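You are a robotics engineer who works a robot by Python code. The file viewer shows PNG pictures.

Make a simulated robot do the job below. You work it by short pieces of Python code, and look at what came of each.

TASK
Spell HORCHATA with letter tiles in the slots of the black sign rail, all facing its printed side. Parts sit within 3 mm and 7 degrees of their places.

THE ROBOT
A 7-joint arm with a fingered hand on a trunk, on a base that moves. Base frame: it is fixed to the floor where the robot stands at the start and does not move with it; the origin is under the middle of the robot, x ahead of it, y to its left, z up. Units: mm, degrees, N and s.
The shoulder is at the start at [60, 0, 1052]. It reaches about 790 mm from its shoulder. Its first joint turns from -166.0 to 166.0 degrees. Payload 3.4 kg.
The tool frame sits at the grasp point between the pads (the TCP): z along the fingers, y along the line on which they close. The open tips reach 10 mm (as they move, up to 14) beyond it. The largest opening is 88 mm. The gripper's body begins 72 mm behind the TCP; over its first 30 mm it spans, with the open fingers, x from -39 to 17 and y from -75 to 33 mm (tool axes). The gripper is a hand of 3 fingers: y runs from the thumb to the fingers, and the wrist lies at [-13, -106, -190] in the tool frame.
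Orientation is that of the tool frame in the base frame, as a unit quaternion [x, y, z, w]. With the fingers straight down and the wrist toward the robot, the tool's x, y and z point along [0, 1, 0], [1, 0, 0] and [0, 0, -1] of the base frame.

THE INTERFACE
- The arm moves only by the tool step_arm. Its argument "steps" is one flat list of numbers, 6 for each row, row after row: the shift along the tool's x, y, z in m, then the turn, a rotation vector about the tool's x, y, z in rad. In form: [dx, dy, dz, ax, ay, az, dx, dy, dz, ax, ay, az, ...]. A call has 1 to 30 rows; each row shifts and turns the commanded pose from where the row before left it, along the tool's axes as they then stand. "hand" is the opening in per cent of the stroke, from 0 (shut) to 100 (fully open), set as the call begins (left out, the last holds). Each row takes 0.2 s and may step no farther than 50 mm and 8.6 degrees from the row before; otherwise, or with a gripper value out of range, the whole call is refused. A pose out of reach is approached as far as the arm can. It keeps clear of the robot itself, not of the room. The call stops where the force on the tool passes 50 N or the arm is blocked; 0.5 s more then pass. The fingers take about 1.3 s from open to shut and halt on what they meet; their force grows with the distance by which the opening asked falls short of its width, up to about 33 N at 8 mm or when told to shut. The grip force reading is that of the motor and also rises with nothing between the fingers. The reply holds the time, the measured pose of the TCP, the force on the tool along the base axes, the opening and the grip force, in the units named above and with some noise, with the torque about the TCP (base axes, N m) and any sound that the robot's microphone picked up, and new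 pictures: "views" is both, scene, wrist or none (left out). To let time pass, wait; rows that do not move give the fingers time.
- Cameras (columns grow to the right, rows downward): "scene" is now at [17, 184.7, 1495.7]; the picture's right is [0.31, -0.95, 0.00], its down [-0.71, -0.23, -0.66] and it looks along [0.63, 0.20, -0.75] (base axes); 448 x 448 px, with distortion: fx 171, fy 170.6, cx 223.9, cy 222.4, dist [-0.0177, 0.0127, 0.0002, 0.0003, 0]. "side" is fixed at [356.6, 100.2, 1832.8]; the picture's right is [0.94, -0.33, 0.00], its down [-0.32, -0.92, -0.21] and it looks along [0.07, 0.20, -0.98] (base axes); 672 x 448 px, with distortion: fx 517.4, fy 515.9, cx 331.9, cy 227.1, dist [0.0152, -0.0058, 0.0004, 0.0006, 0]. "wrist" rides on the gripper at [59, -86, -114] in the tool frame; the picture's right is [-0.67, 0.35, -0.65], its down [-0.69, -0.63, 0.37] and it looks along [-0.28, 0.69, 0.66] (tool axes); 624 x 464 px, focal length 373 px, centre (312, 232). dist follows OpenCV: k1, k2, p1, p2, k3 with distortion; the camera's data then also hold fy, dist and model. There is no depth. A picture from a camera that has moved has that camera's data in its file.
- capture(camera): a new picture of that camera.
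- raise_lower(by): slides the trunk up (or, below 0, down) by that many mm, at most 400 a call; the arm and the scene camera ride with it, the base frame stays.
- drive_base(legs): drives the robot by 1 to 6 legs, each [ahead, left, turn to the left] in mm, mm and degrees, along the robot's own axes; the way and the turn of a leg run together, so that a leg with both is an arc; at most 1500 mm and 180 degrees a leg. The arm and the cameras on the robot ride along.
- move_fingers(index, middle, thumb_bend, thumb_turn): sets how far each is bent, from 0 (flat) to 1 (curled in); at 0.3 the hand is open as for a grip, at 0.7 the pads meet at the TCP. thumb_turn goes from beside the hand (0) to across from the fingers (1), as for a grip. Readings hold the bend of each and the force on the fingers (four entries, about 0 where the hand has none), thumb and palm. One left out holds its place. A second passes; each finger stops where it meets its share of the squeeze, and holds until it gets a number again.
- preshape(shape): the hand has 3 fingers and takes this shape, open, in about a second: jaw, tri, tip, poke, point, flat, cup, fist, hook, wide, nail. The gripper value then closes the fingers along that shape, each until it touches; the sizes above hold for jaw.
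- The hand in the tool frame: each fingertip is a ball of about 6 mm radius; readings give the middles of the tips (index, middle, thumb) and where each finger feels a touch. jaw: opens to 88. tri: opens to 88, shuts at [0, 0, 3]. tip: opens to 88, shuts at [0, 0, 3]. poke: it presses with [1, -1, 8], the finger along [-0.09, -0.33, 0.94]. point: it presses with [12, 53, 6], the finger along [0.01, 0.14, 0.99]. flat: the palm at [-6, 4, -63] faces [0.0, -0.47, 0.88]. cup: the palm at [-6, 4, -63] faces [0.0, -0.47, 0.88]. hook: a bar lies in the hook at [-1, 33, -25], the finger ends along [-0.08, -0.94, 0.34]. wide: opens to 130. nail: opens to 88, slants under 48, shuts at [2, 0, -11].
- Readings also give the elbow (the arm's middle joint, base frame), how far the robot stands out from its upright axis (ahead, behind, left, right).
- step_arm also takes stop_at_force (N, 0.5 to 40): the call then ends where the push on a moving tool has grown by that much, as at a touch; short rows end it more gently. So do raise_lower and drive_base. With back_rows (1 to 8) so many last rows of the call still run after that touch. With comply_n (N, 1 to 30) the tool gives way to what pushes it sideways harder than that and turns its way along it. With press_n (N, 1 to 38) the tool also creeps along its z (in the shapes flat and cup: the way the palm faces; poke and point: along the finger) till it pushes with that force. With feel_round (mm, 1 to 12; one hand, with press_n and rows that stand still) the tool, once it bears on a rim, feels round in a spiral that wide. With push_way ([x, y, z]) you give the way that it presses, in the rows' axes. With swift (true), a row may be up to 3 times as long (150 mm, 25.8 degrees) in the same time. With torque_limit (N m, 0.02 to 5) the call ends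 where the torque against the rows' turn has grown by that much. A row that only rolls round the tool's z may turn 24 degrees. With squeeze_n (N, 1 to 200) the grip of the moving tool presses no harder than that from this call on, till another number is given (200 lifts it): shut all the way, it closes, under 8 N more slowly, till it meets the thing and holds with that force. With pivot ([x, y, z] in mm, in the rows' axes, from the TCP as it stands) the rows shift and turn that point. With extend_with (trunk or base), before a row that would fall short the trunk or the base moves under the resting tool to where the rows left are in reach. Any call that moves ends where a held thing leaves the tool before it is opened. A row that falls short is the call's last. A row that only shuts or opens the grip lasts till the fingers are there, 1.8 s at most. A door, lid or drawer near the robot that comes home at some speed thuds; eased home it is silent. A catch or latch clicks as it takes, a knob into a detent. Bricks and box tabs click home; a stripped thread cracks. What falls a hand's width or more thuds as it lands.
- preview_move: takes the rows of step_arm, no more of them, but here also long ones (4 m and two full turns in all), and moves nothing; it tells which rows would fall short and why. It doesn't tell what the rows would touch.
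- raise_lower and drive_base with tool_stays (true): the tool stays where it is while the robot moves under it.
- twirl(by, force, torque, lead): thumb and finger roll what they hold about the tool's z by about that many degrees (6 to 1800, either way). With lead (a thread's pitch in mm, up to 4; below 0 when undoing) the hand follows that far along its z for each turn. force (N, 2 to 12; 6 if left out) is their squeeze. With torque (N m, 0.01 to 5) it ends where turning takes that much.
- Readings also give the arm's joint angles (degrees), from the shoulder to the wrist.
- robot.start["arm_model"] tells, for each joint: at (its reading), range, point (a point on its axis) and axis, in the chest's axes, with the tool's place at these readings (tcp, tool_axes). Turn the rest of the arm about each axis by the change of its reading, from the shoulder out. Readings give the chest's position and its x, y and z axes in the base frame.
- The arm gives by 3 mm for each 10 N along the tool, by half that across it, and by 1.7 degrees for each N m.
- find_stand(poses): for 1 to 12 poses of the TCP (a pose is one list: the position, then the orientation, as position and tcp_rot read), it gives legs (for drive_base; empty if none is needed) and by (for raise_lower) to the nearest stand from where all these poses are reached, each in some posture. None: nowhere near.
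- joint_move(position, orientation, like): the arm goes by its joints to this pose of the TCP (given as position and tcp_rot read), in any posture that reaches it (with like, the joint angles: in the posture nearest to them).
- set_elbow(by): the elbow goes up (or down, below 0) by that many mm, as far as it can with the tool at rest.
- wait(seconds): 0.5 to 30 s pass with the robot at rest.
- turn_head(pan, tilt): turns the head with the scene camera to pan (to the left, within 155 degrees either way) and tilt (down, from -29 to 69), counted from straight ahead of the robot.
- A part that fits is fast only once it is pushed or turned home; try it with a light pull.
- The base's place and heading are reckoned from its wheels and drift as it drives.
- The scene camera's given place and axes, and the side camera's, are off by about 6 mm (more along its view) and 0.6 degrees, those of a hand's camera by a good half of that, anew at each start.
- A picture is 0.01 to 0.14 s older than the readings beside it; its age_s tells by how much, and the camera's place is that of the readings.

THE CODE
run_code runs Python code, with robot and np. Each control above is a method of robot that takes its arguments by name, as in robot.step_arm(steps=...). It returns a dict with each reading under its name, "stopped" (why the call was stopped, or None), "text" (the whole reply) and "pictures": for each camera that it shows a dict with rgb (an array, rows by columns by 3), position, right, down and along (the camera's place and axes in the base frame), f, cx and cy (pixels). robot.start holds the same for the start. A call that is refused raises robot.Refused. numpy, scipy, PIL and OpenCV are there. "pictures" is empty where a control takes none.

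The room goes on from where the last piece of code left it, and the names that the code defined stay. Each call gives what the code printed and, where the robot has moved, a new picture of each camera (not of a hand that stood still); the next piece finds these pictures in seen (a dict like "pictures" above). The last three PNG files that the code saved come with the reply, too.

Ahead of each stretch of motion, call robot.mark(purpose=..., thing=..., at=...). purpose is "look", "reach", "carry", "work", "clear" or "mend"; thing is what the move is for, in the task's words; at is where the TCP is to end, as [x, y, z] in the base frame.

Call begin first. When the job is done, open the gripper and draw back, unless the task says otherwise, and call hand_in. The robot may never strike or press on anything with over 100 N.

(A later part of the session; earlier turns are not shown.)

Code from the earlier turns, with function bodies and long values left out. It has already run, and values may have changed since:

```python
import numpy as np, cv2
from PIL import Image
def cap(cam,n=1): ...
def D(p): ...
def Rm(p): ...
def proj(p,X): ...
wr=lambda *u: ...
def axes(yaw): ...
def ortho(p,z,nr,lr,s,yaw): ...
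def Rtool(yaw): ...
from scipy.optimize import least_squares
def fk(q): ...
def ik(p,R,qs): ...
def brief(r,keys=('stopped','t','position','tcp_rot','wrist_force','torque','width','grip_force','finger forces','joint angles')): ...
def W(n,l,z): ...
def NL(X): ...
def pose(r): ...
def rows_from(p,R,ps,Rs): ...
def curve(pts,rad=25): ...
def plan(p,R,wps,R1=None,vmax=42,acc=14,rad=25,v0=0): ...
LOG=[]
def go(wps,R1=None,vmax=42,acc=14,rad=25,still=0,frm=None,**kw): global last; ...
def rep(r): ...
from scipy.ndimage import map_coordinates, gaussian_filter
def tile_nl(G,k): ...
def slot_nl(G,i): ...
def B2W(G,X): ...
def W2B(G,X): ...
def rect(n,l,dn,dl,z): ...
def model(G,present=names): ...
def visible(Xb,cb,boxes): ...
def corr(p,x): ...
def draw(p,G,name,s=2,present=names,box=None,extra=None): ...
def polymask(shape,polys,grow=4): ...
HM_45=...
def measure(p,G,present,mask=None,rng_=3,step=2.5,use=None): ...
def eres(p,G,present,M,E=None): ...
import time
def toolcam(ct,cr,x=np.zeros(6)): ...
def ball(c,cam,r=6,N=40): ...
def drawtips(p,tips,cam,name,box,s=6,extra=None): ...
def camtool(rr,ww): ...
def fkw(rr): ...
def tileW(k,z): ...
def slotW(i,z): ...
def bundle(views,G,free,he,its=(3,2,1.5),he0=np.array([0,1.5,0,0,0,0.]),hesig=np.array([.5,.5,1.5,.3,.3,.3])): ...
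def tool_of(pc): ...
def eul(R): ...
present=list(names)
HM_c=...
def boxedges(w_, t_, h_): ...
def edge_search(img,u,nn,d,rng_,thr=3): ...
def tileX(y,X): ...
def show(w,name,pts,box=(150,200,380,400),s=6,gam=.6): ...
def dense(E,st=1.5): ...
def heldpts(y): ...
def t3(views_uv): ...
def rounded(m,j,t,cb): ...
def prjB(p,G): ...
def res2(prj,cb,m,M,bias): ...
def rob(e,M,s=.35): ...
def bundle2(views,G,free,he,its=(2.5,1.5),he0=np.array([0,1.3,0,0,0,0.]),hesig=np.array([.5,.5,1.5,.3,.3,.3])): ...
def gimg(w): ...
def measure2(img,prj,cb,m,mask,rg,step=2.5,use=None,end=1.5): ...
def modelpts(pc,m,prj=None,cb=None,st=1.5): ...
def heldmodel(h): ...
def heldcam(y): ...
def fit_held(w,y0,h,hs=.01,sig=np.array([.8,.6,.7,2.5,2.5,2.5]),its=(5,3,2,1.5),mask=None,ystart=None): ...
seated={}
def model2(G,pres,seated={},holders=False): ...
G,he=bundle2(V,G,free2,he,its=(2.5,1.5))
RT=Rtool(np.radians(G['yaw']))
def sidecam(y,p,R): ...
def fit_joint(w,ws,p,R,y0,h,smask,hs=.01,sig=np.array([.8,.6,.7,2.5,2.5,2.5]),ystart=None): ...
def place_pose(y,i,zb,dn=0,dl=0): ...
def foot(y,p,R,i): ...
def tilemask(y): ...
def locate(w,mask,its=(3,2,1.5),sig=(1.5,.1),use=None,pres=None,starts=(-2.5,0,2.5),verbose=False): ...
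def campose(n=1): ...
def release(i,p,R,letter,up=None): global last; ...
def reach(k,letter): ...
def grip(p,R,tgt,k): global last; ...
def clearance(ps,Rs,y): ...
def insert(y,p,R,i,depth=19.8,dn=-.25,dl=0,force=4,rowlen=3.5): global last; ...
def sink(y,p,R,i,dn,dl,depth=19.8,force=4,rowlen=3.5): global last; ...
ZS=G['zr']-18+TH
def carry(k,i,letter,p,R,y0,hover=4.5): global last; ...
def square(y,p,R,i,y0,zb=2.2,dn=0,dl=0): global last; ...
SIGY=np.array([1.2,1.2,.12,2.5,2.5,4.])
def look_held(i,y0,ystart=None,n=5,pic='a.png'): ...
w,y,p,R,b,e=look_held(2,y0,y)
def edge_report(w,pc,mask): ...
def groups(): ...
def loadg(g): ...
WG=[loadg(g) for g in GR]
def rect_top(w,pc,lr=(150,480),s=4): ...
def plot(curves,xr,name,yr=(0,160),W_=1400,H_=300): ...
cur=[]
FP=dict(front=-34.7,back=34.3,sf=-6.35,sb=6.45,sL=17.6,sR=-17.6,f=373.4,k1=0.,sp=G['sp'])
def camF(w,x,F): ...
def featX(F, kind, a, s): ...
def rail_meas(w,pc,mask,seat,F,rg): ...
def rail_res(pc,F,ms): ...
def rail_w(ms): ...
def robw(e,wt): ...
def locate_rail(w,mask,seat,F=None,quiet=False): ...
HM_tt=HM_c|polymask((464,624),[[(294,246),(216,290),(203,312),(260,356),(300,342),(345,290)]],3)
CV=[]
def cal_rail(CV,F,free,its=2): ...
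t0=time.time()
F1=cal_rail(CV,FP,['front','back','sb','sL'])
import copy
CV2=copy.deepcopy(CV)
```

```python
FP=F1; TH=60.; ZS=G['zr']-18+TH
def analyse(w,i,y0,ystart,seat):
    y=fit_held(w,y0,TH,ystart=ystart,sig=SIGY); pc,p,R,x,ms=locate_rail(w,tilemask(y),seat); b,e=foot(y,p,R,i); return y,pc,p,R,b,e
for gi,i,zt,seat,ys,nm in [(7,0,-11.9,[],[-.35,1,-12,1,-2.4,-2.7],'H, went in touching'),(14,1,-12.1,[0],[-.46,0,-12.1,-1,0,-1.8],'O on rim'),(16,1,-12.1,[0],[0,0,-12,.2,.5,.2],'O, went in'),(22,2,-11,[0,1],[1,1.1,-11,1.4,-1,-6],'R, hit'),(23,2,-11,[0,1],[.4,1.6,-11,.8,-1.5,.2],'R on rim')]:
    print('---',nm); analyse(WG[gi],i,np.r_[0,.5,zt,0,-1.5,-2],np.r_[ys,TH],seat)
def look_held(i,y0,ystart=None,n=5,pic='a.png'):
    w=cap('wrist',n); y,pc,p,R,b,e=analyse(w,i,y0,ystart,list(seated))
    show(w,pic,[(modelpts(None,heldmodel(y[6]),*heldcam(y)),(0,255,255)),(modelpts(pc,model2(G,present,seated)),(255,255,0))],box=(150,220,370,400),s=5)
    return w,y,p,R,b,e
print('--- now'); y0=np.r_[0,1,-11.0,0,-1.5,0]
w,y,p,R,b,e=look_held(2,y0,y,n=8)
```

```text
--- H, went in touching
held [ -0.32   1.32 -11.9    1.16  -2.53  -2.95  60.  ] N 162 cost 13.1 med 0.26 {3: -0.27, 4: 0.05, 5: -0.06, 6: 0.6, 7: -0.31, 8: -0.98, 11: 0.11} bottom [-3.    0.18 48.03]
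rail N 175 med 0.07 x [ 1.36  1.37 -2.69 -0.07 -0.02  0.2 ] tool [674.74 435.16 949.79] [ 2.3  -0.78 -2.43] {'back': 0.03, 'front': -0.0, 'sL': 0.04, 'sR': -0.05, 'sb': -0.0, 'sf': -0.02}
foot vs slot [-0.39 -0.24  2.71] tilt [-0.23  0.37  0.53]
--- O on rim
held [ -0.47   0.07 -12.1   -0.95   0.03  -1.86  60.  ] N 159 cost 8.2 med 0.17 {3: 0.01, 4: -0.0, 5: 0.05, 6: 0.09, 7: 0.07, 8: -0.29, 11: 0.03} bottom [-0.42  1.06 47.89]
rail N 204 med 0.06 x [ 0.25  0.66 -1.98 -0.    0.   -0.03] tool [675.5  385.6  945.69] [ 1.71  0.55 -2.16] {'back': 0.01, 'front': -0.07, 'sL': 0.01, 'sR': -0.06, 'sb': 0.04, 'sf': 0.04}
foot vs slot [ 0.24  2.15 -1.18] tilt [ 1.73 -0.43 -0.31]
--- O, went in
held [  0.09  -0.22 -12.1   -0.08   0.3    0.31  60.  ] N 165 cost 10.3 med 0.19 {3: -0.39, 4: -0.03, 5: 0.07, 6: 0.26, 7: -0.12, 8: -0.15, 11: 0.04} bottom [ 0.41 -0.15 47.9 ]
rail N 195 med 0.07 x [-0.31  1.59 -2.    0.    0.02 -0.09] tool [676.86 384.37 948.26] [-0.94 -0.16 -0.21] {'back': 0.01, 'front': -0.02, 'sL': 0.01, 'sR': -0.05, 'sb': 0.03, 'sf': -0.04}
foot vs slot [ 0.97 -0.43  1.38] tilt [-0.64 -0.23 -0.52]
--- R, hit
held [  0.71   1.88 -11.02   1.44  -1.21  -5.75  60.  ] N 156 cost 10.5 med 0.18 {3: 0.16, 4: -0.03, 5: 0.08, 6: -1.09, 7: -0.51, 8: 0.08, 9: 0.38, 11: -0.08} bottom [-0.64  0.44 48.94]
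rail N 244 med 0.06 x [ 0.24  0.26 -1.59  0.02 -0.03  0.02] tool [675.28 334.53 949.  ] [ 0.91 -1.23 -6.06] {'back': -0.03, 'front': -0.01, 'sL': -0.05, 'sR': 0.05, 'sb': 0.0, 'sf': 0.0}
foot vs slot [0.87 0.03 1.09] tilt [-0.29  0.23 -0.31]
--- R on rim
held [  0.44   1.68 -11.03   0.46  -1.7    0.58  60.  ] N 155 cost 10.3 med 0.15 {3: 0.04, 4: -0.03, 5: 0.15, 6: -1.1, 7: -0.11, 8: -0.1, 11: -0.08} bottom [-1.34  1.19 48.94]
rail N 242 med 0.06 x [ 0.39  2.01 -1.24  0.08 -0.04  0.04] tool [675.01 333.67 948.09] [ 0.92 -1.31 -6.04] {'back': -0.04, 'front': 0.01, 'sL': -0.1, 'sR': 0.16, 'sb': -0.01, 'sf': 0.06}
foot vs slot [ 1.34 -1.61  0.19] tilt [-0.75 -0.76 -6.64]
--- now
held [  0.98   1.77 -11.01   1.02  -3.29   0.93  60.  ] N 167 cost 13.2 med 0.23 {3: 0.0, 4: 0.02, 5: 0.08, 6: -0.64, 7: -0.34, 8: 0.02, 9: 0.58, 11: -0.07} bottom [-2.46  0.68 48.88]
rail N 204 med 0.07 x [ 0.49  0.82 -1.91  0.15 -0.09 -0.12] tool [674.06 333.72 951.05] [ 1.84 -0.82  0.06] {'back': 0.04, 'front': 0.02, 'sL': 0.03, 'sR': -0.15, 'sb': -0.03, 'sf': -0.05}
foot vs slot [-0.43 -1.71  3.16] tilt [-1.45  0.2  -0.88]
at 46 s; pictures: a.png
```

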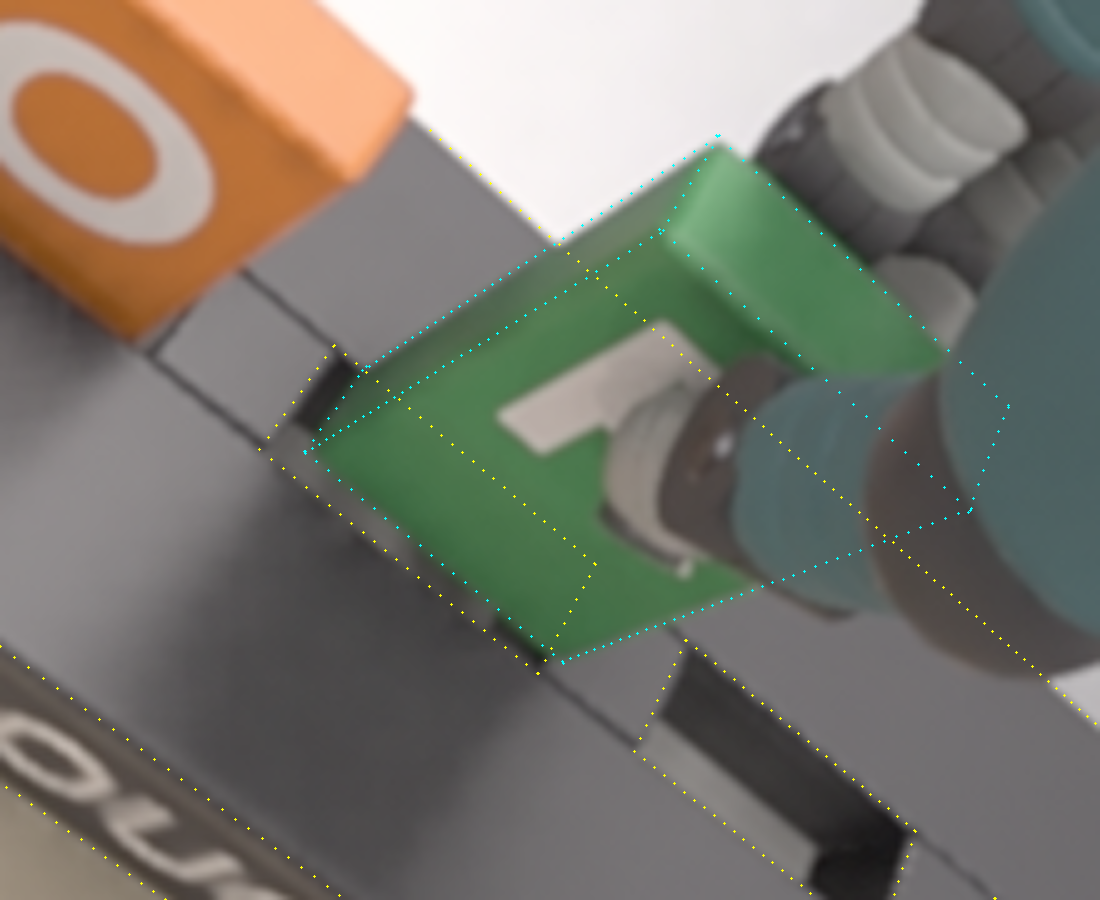

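```python
w,y,p,R,b,e=square(y,p,R,2,y0,zb=2.2)
```

```text
t 47.2 stop None nlz [673.9 335.8 949.2] rot [ 3.15 -1.13  1.29] F [ 0.7 -0.2  0.4] w 3.3 g 19.0 ff [13.4, 6.2, 0.0, 0.1, 19.6, 0.0] q [-144.0, -52.0, -111.0, 90.0, -80.0, 45.0, 55.0]
[[5.4, 7.7, 3.7], [-9.5, 9.9, 3.3], [-1.2, -10.1, 3.1]]
held [  0.51   1.   -11.01   0.4   -1.8   -4.24  60.  ] N 149 cost 11.0 med 0.12 {3: 0.06, 4: -0.03, 5: 0.07, 6: -0.23, 7: 1.15, 8: 0.08, 9: 0.23, 11: 0.0} bottom [-1.39  0.65 48.96]
rail N 201 med 0.07 x [ 0.43  1.02 -0.69  0.14 -0.07 -0.24] tool [674.27 334.63 949.44] [ 3.11 -1.06  1.08] {'back': 0.04, 'front': -0.01, 'sL': 0.04, 'sR': -0.11, 'sb': -0.04, 'sf': -0.02}
foot vs slot [-0.04  1.36  1.52] tilt [ 1.26 -0.8   5.31]
at 47 s; pictures: scene, wrist, side, a.png
```

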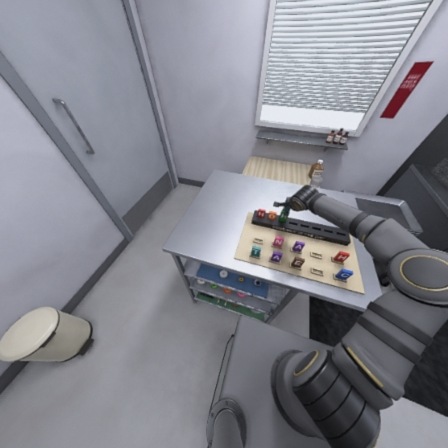

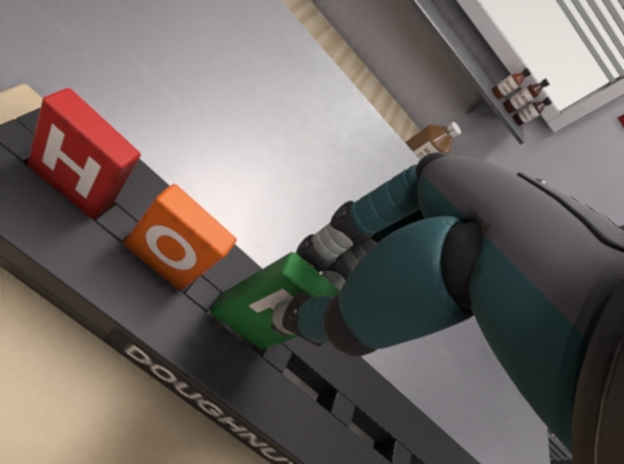

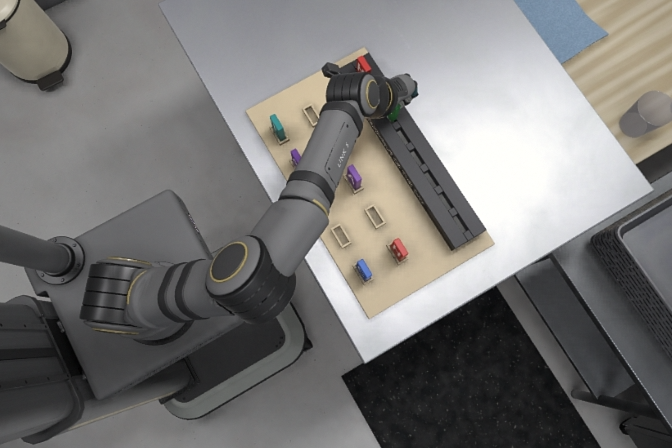

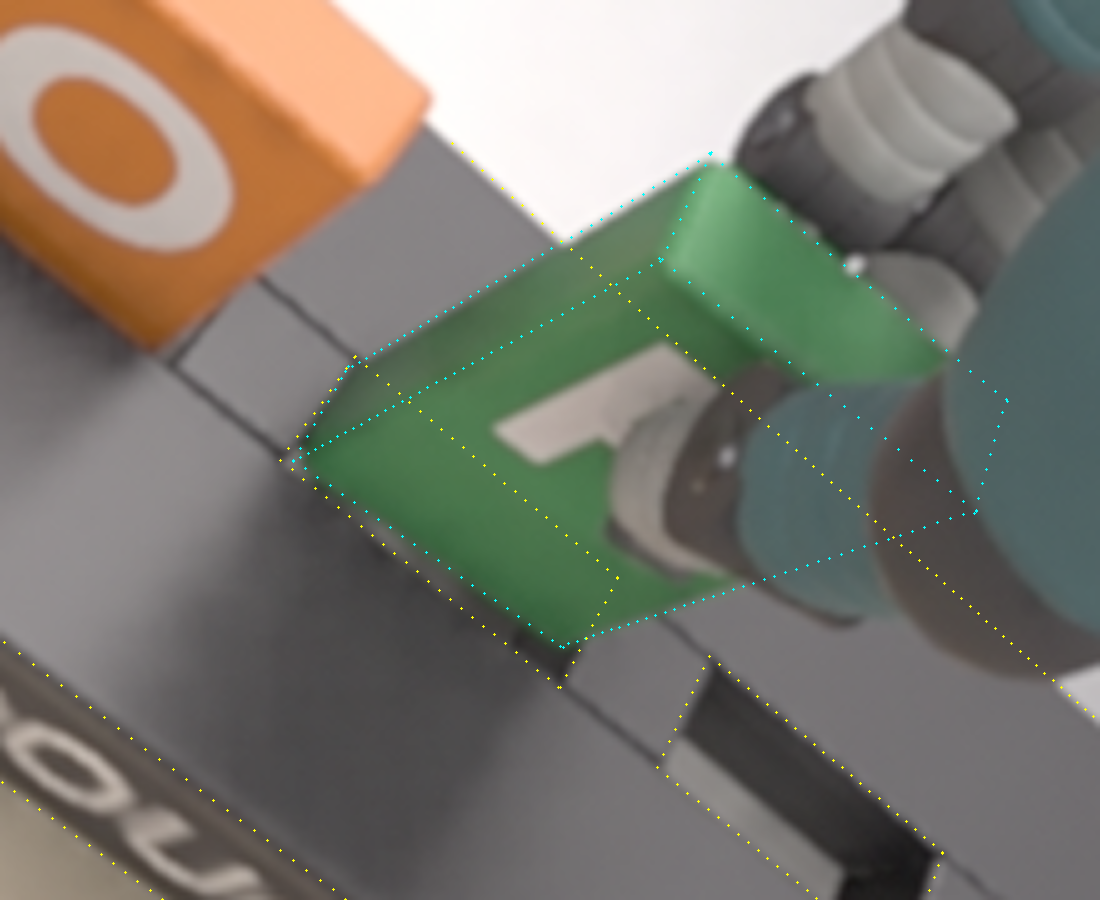

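```python
last=robot.step_arm(steps=[0.]*18,squeeze_n=8); LOG.append(last); rep(last); print(last['fingertips'],last['bend'],last.get('mean force'))
w,y,p,R,b,e=look_held(2,y0,y,n=3)
for k in range(2):
    last=robot.wait(seconds=1); rep(last); print(last['fingertips'],last['bend'],last.get('mean force'))
    w,y,p,R,b,e=look_held(2,y0,y,n=3)
```

```text
t 48.1 stop None nlz [673.8 335.7 949.3] rot [ 3.15 -1.13  1.29] F [ 0.4  0.5 -0.3] w 4.8 g 8.8 ff [7.9, 3.1, 0.0, 0.0, 10.9, 0.0] q [-144.0, -52.0, -111.0, 89.0, -80.0, 45.0, 55.0]
[[4.5, 7.9, 4.2], [-8.4, 10.4, 2.8], [-1.2, -10.1, 3.1]] [0.67, 0.66, 0.69, 1.0] [-0.04, 0.04, -0.29]
held [ -0.06   0.94 -11.     0.16  -0.75  -4.4   60.  ] N 138 cost 8.4 med 0.13 {3: 0.23, 4: -0.02, 5: -0.01, 6: -0.5, 7: 0.79, 8: -0.62, 9: 0.5, 11: 0.02} bottom [-0.85  0.8  48.99]
rail N 202 med 0.07 x [ 0.36  1.24 -0.97  0.   -0.03 -0.  ] tool [674.19 334.67 949.66] [ 3.02 -1.05  1.32] {'back': 0.05, 'front': -0.04, 'sL': 0.07, 'sR': -0.12, 'sb': -0.02, 'sf': 0.01}
foot vs slot [0.01 1.88 1.74] tilt [ 2.23 -1.01  5.71]
t 49.1 stop None nlz [673.8 335.7 949.3] rot [ 3.15 -1.13  1.29] F [-0.1 -0.3 -0.5] w 4.8 g 7.9 ff [7.3, 1.7, 0.1, 0.1, 9.2, 0.0] q [-144.0, -52.0, -111.0, 89.0, -80.0, 45.0, 55.0]
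[[3.8, 8.1, 4.0], [-8.4, 10.4, 2.8], [-1.7, -11.4, 3.4]] [0.67, 0.67, 0.69, 1.0] [-0.2, -0.09, -0.41]
held [ -0.01   0.62 -11.01   0.04  -0.98  -3.22  60.  ] N 147 cost 10.7 med 0.17 {3: 0.16, 4: -0.03, 5: 0.08, 6: -0.66, 7: 1.06, 8: 0.21, 9: 0.29, 11: -0.0} bottom [-1.04  0.61 48.98]
rail N 202 med 0.07 x [ 0.36  1.24 -0.97  0.   -0.03 -0.01] tool [674.19 334.67 949.66] [ 3.02 -1.05  1.32] {'back': 0.05, 'front': -0.04, 'sL': 0.04, 'sR': -0.09, 'sb': -0.0, 'sf': 0.01}
foot vs slot [-0.18  1.68  1.73] tilt [ 2.01 -1.1   4.52]
t 50.1 stop None nlz [673.8 335.7 949.3] rot [ 3.15 -1.13  1.29] F [0.8 0.3 0.9] w 4.8 g 8.5 ff [6.9, 2.0, 0.1, 0.0, 8.8, 0.1] q [-144.0, -52.0, -111.0, 89.0, -80.0, 45.0, 55.0]
[[3.8, 8.1, 4.0], [-8.4, 10.4, 2.8], [-1.7, -11.4, 3.4]] [0.67, 0.67, 0.69, 1.0] [-0.09, -0.1, -0.37]
held [ -0.01   0.62 -11.01   0.06  -0.98  -3.26  60.  ] N 146 cost 9.6 med 0.16 {3: 0.14, 4: -0.06, 5: 0.07, 6: -0.73, 7: 1.07, 8: 0.21, 9: 0.3, 11: -0.02} bottom [-1.04  0.59 48.98]
rail N 201 med 0.07 x [ 0.38  1.27 -0.94  0.   -0.03 -0.01] tool [674.2  334.64 949.64] [ 3.02 -1.05  1.32] {'back': 0.06, 'front': -0.03, 'sL': 0.05, 'sR': -0.11, 'sb': 0.0, 'sf': 0.01}
foot vs slot [-0.18  1.66  1.71] tilt [ 2.01 -1.09  4.57]
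at 50 s; pictures: scene, wrist, side, a.png
```

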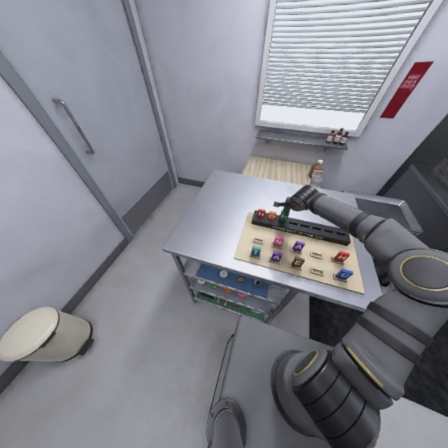

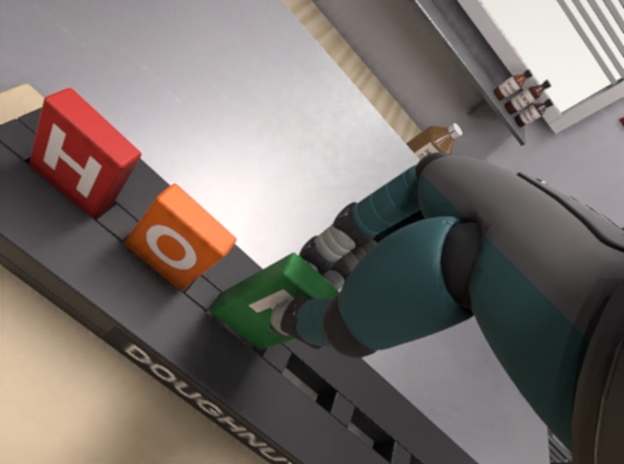

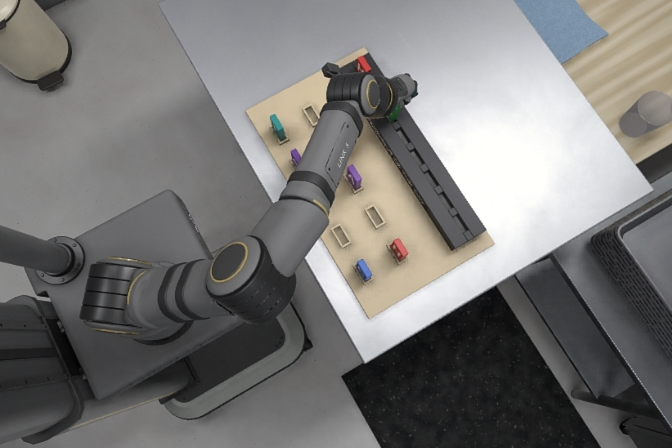

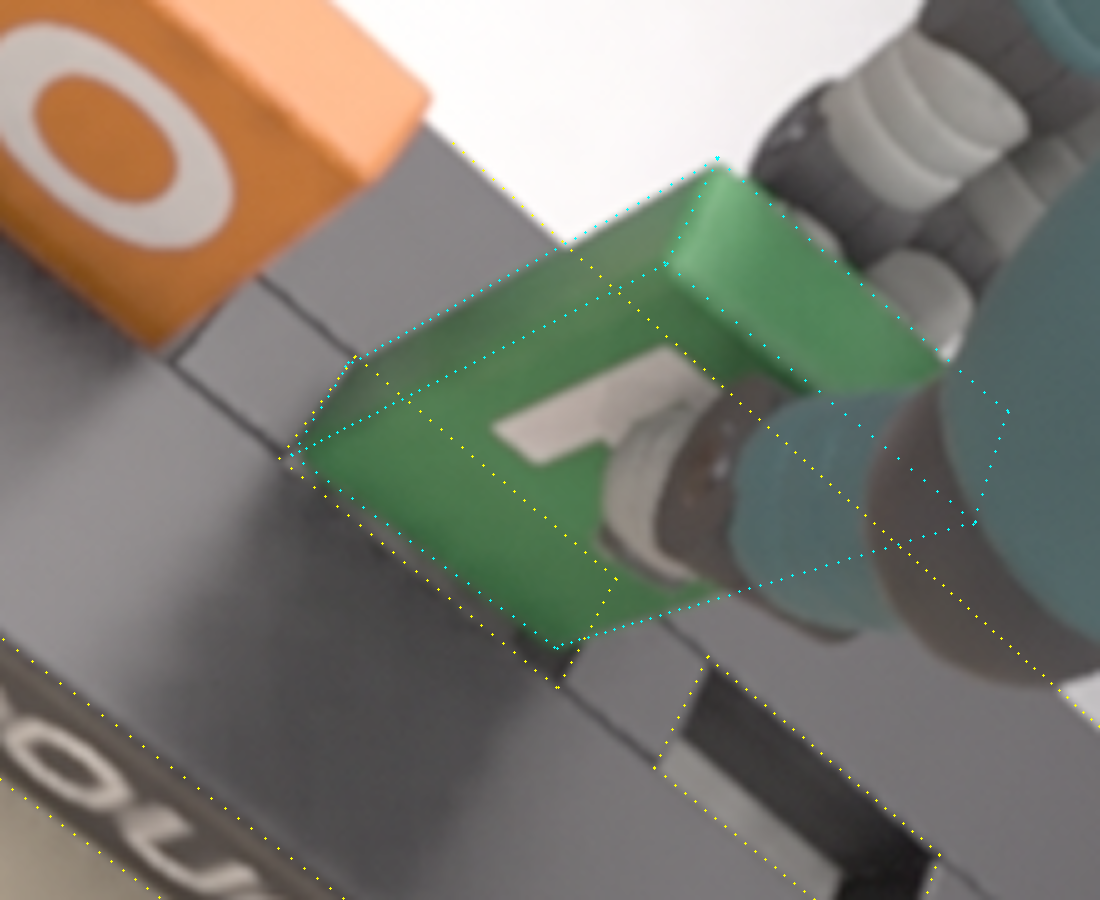

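```python
w,y,p,R,b,e=square(y,p,R,2,y0,zb=2.5)
```

```text
t 51.0 stop None nlz [674.7 336.5 949.6] rot [ 1.13 -0.11 -3.27] F [-0.   0.4  0.1] w 4.7 g 8.3 ff [6.2, 2.2, 0.0, 0.1, 8.5, 0.1] q [-147.0, -52.0, -113.0, 87.0, -81.0, 49.0, 60.0]
[[4.8, 9.3, 3.9], [-8.4, 10.4, 2.8], [-0.1, -10.9, 3.0]]
held [  0.47   1.02 -11.     0.6   -1.26  -2.68  60.  ] N 157 cost 13.3 med 0.19 {3: 0.24, 4: 0.01, 5: -0.07, 6: -0.69, 7: -1.01, 8: -0.36, 9: 0.25, 11: -0.02} bottom [-0.86  0.42 48.98]
rail N 222 med 0.07 x [ 0.18  1.94 -1.94 -0.15  0.09  0.07] tool [675.39 335.35 950.17] [ 1.17 -0.01 -3.2 ] {'back': 0.03, 'front': -0.1, 'sL': -0.01, 'sR': -0.06, 'sb': 0.05, 'sf': 0.06}
foot vs slot [-0.07  0.92  2.2 ] tilt [-0.08  0.6  -0.52]
at 51 s; pictures: scene, wrist, side, a.png
```

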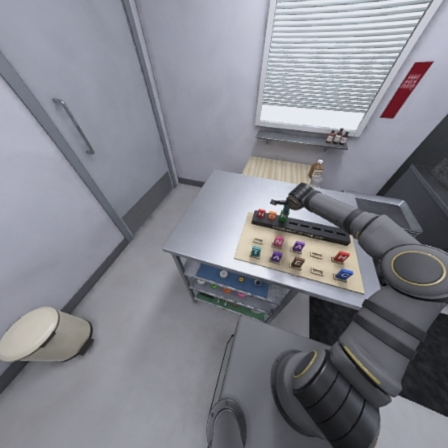

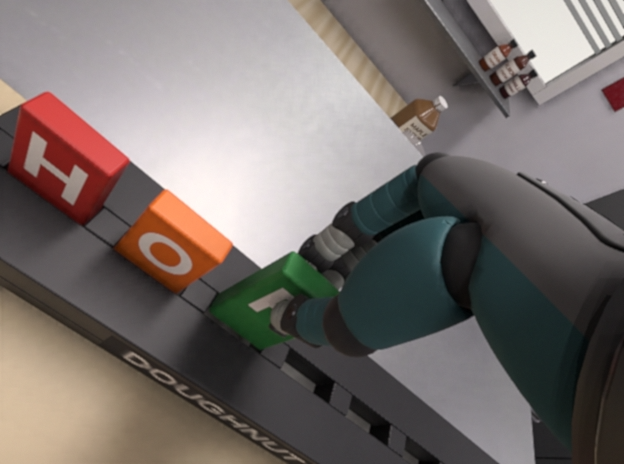

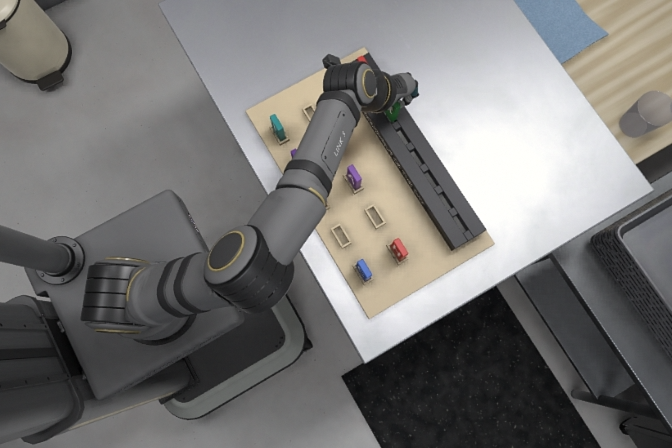

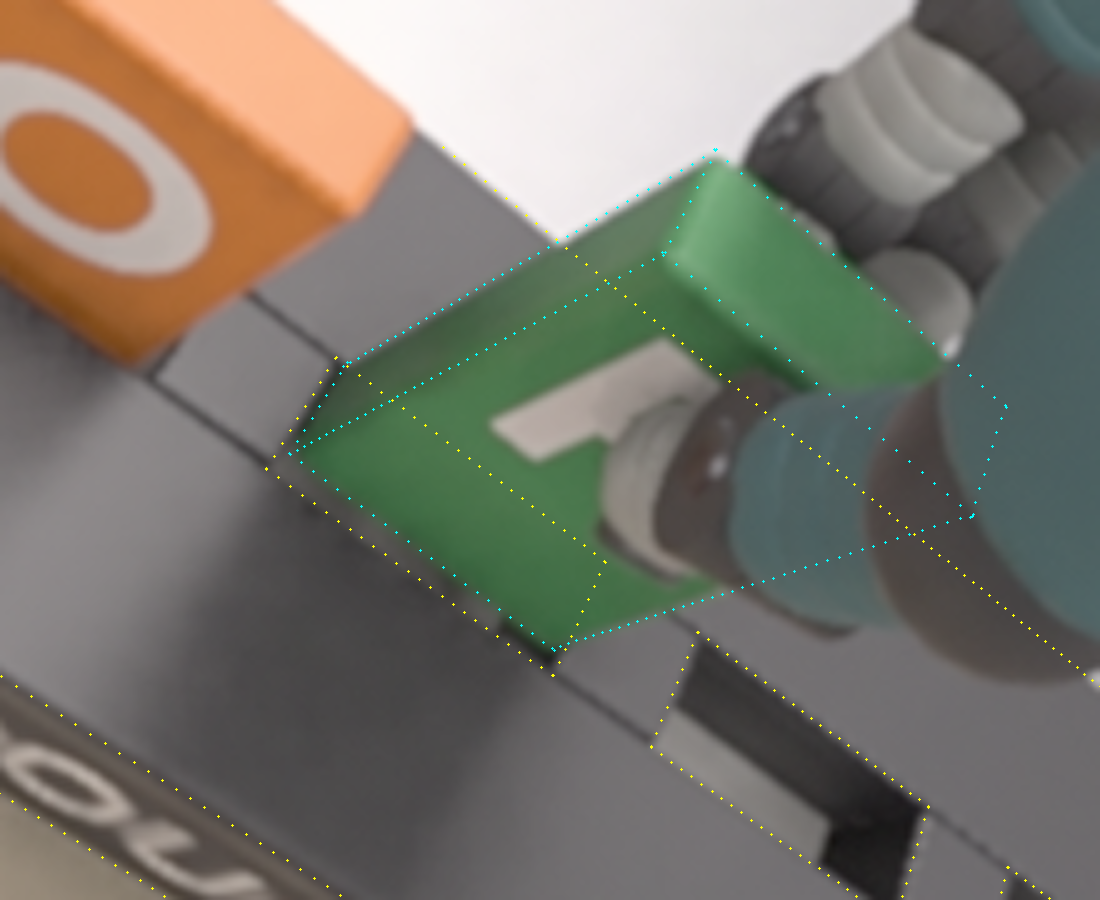

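```python
def sink(y,p,R,i,dn,dl,depth=19.6,force=2.5,rowlen=4.):
    global last
    b=W2B(G,p+R@tileX(y,np.array([0,0,y[6]])))[2]-G['zr']; pa=p+W(dn,dl,-min(.6,max(b-1.2,0))); pm=np.r_[pa[:2],p[2]-b-2.5]; pb=np.r_[pa[:2],p[2]-b-depth]
    n=int(np.ceil((pm[2]-pb[2])/rowlen)); m=max(1,int(np.ceil((pa[2]-pm[2])/1.5)))
    ps=[pa]+[pa+(pm-pa)*(k+1)/m for k in range(m)]+[pm+(pb-pm)*(k+1)/n for k in range(n)]
    last=robot.step_arm(steps=rows_from(p,R,ps,[R]*len(ps)),stop_at_force=force); LOG.append(last); rep(last); print(last['fingertips'])
    w=cap('wrist',3); pc,p,R,_,_=locate_rail(w,tilemask(y),list(seated)); b,e=foot(y,p,R,i)
    show(w,'a.png',[(modelpts(None,heldmodel(y[6]),*heldcam(y)),(0,255,255)),(modelpts(pc,model2(G,present,seated)),(255,255,0))],box=(150,220,370,400),s=4)
    return p,R,b
robot.mark(purpose='carry',thing='letter tile R',at=place_pose(y,2,G['zr']-18)[0].round().tolist())
p,R,b=sink(y,p,R,2,0,-.7)
```

```text
t 53.6 stop stopped in row 9: the force on the tool changed by as much as was asked; the commanded pose now lies on the row's line, as far along as the tool got nlz [676.4 337.3 928.9] rot [ 1.13 -0.11 -3.11] F [-0.1 -1.2  1.2] w 4.7 g 8.5 ff [6.3, 2.2, 0.1, 0.0, 8.7, 0.0] q [-148.0, -53.0, -115.0, 89.0, -83.0, 47.0, 62.0]
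[[4.8, 9.3, 3.9], [-8.4, 10.4, 2.8], [-0.1, -10.9, 3.0]]
rail N 215 med 0.05 x [ 1.13  0.14 -1.57  0.01 -0.04  0.05] tool [675.16 335.14 930.1 ] [ 1.07 -0.08 -3.19] {'back': 0.01, 'front': -0.01, 'sL': -0.08, 'sR': 0.09, 'sb': -0.02, 'sf': 0.0}
foot vs slot [ -0.25   0.62 -17.87] tilt [-0.18  0.54 -0.51]
at 54 s; pictures: scene, wrist, side, a.png
```

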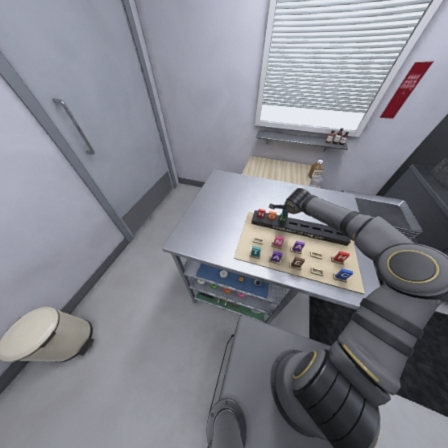

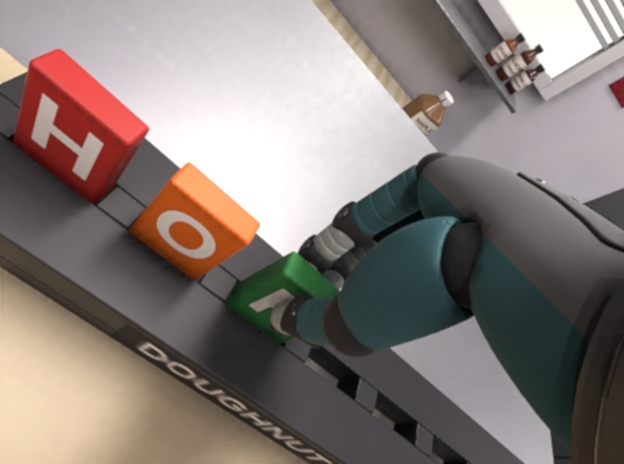

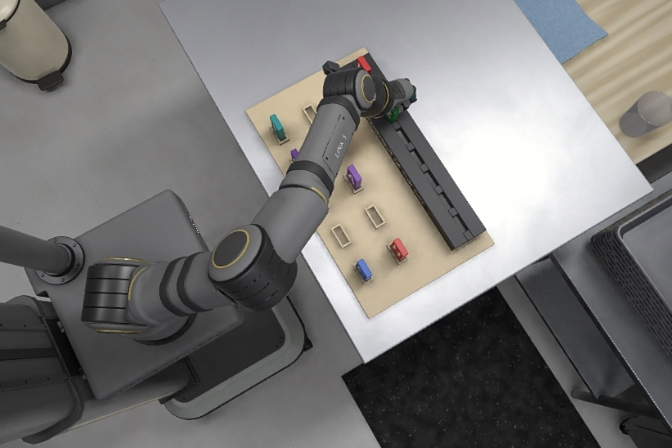

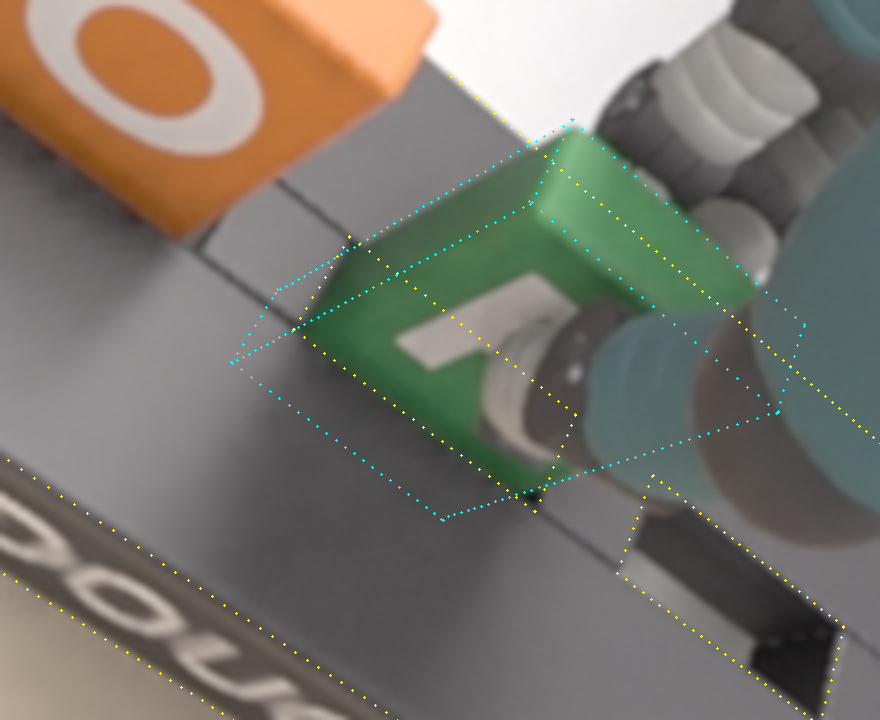

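```python
release(2,p,R,'R')
w,p,R,tgt=reach('C','C')
pc,_,_=locate(w,HM_45,starts=(0,)); show(w,'a.png',[(modelpts(pc,model2(G,present,seated)),(255,255,0))],box=(0,0,480,464),s=2,gam=.9)
```

```text
t 56.4 stop None nlz [674.5 335.3 963.2] rot [ 1.13 -0.11 -3.11] F [ 0.3 -0.2  0.8] w 39.4 g 0.1 ff [0.0, 0.0, 0.0, 0.0, 0.1, 0.1] q [-146.0, -51.0, -111.0, 87.0, -79.0, 50.0, 58.0]
t 59.1 stop None nlz [476.9 103.9 917.6] rot [ 0.16 -0.02 -0.1 ] F [ 0.7 -0.5 -0.3] w 39.5 g 0.1 ff [0.0, 0.0, 0.0, 0.1, 0.0, 0.0] q [-69.0, -51.0, -88.0, 133.0, -76.0, 31.0, 29.0]
locate N 452 med 0.08 x [-2.12  1.2  -0.22 -0.09  0.07  0.03] tool [476.56 105.83 916.64] [0.24 0.09 0.1 ]
to go [ 0.1  -3.87  0.18]
locate N 452 med 0.08 x [-2.12  1.2  -0.22 -0.09  0.07  0.03] tool [476.56 105.83 916.64] [0.24 0.09 0.1 ]
at 59 s; pictures: scene, wrist, side, a.png
```

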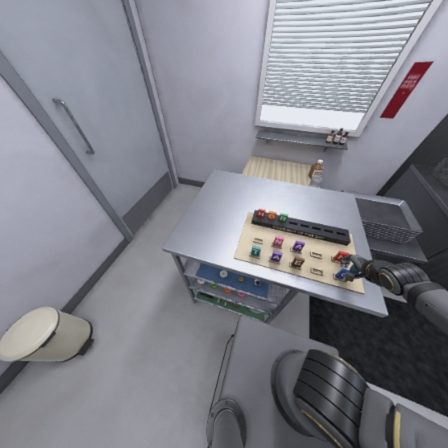

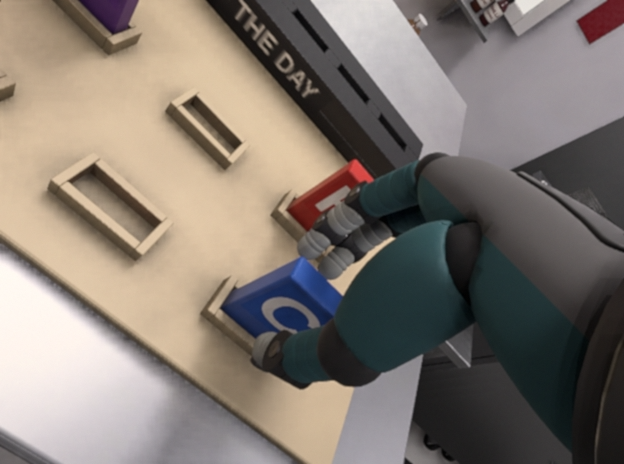

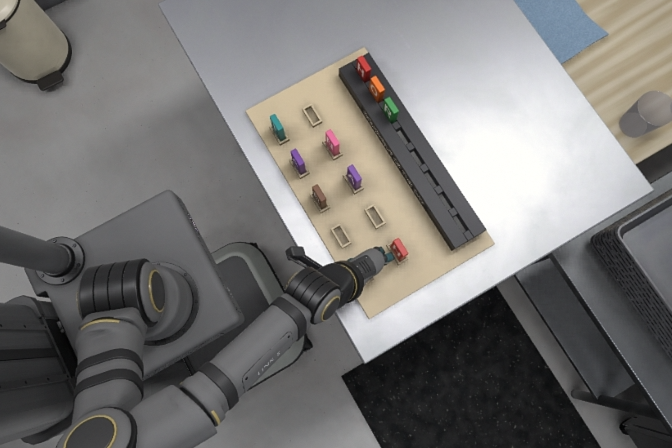

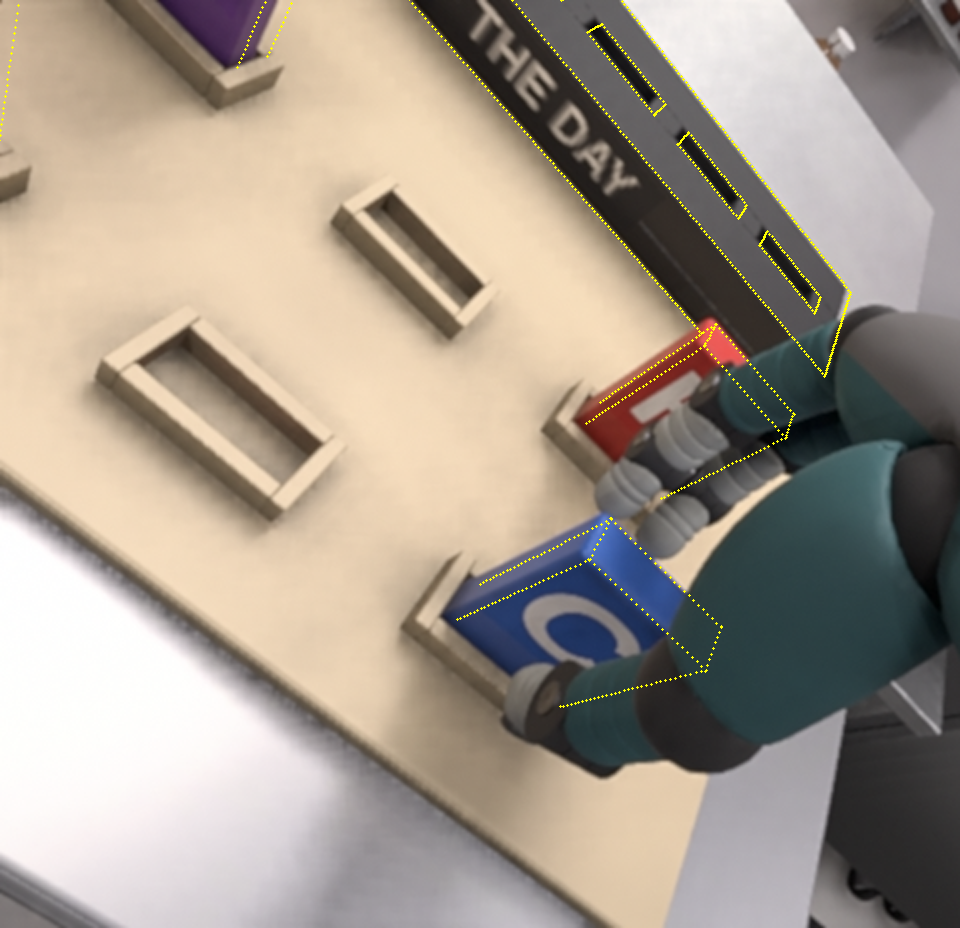

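```python
pc,p,R=locate(w,HM_45,its=(4,3,2,1.5),starts=(-4,-2,0,2),verbose=True); print(NL(tgt-p))
show(w,'a.png',[(modelpts(pc,model2(G,present,seated)),(255,255,0))],box=(0,0,480,464),s=2,gam=.9)
```

```text
-4 483.4 [-1.12  2.1   0.31  0.16 -0.11 -0.06]
-2 483.4 [-1.12  2.1   0.31  0.16 -0.11 -0.06]
0 483.4 [-1.12  2.1   0.31  0.16 -0.11 -0.06]
2 410.8 [-1.79  1.13 -1.   -0.08  0.18  0.07]
locate N 547 med 0.09 x [-1.12  2.1   0.31  0.16 -0.11 -0.06] tool [476.4  103.67 916.74] [ 0.1   0.1  -0.19]
[ 0.25432626 -1.71627151  0.08219448]
at 59 s; pictures: a.png
```

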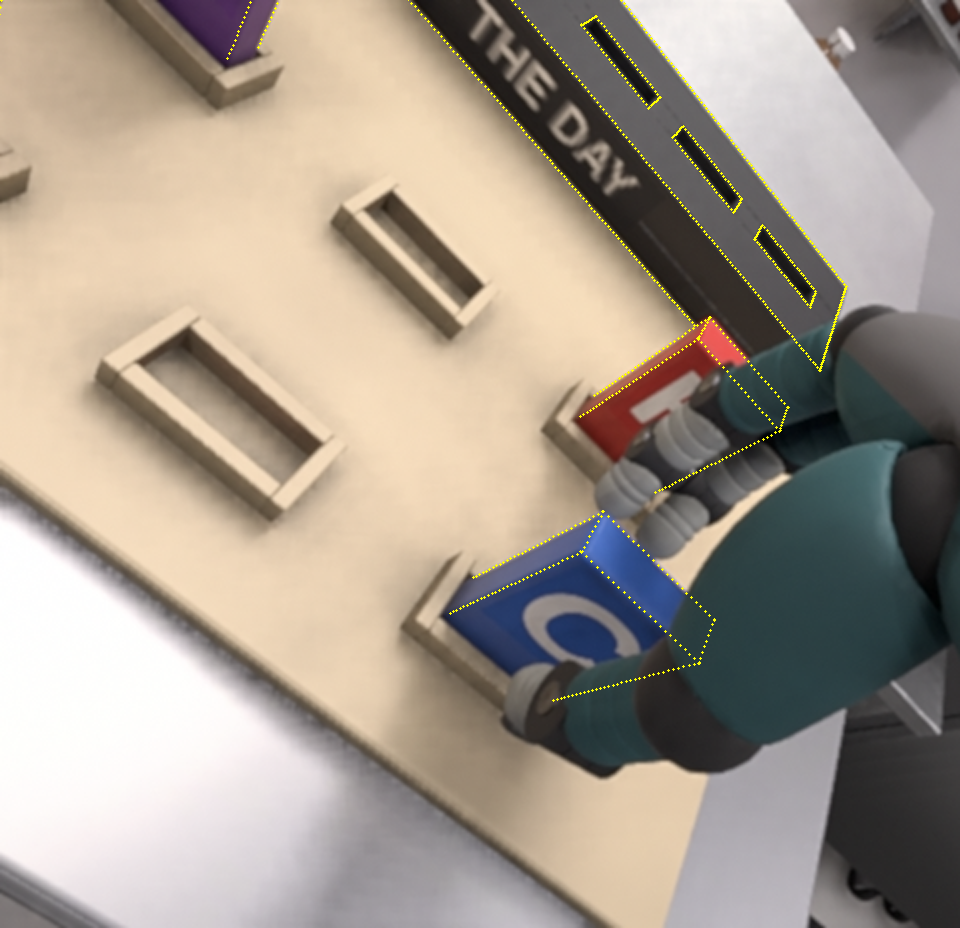

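```python
def loc2(w,mask,pres=None): return locate(w,mask,its=(4,3,2,1.5),starts=(-2.5,0,2.5),pres=pres)
def reach(k,letter):
    p,R=campose(); tgt=tileW(k,G['zt']-12)+W(0.3,1.3,0)
    robot.mark(purpose='reach',thing='letter tile '+letter,at=tgt.round().tolist())
    go([np.r_[tgt[:2],max(p[2],G['zt']+40)],tgt],R1=RT,frm=(p,R),rad=36,acc=14,vmax=46)
    w=cap('wrist',3); pc,p,R=loc2(w,HM_45); print('to go',NL(tgt-p).round(2))
    show(w,'a.png',[(modelpts(pc,model2(G,present,seated)),(255,255,0))],box=(0,0,480,464),s=2,gam=.9)
    return w,p,R,tgt
def grip(p,R,tgt,k):
    global last
    d=tgt-p; d=d if np.linalg.norm(d)>.9 else d*0; zexp=p[2]+d[2]
    st=list(R.T@d/1000)+[0,0,0]+[0.]*6*5
    last=robot.step_arm(steps=[float(x) for x in st],hand=0,squeeze_n=8); LOG.append(last); rep(last)
    w=cap('wrist',3); pc,p,R=loc2(w,HM_c)
    y0=np.r_[R.T@(tileW(k,G['zt'])-p),0,0,0]; print('y0',y0.round(2),'z expected',round(zexp,2),last['fingertips'])
    y0[2]+=(zexp-p[2])*.35
    return w,p,R,y0
YP=np.array([-.2,.5,-12.0,.3,-1.,-1.8,TH])
wg,p,R,y0=grip(p,R,tgt,'C')
assert 2<last['width']<11
w,y,p,R,b,e=carry('C',3,'C',p,R,y0,hover=4.)
```

```text
t 61.6 stop None nlz [477.6 101.2 917.2] rot [ 0.16 -0.02 -0.1 ] F [-0.4  0.2  0.3] w 7.0 g 8.4 ff [5.4, 3.0, 0.1, 0.1, 8.4, 0.0] q [-69.0, -51.0, -88.0, 133.0, -76.0, 31.0, 28.0]
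locate N 524 med 0.1 x [-0.94  0.43 -0.53  0.06 -0.07 -0.01] tool [477.59 102.72 917.2 ] [ 0.08  0.06 -0.2 ]
y0 [ -2.05  -1.25 -11.62   0.     0.     0.  ] z expected 916.82 [[3.8, 8.1, 3.5], [-10.1, 8.0, 2.9], [0.3, -11.6, 2.0]]
foot height 932 clear [16.3  4. ] rows 11
t 64.6 stop None nlz [674.8 286.1 951. ] rot [ 1.2  -0.2  -1.64] F [ 0.9  0.2 -0.5] w 7.5 g 8.2 ff [5.1, 2.9, 0.1, 0.0, 7.9, 0.0] q [-138.0, -50.0, -112.0, 90.0, -77.0, 45.0, 51.0]
[[4.0, 7.1, 2.8], [-10.1, 8.0, 2.9], [0.3, -11.6, 2.0]]
held [ -2.2   -0.26 -11.78   1.46  -0.48   0.46  60.  ] N 168 cost 13.9 med 0.19 {3: -0.01, 4: -0.01, 5: 0.17, 6: -0.6, 7: -0.16, 8: 0.31, 11: -0.12} bottom [-2.7 -1.8 48.2]
rail N 217 med 0.06 x [-0.23  1.01 -1.75  0.03 -0.01  0.03] tool [673.69 284.71 951.85] [ 1.1  -0.31 -1.57] {'back': -0.01, 'front': -0.03, 'sL': -0.05, 'sR': 0.03, 'sb': -0.02, 'sf': 0.05}
foot vs slot [-3.77 -1.68  4.63] tilt [ 0.64  1.16 -2.02]
at 65 s; pictures: scene, wrist, side, a.png
```

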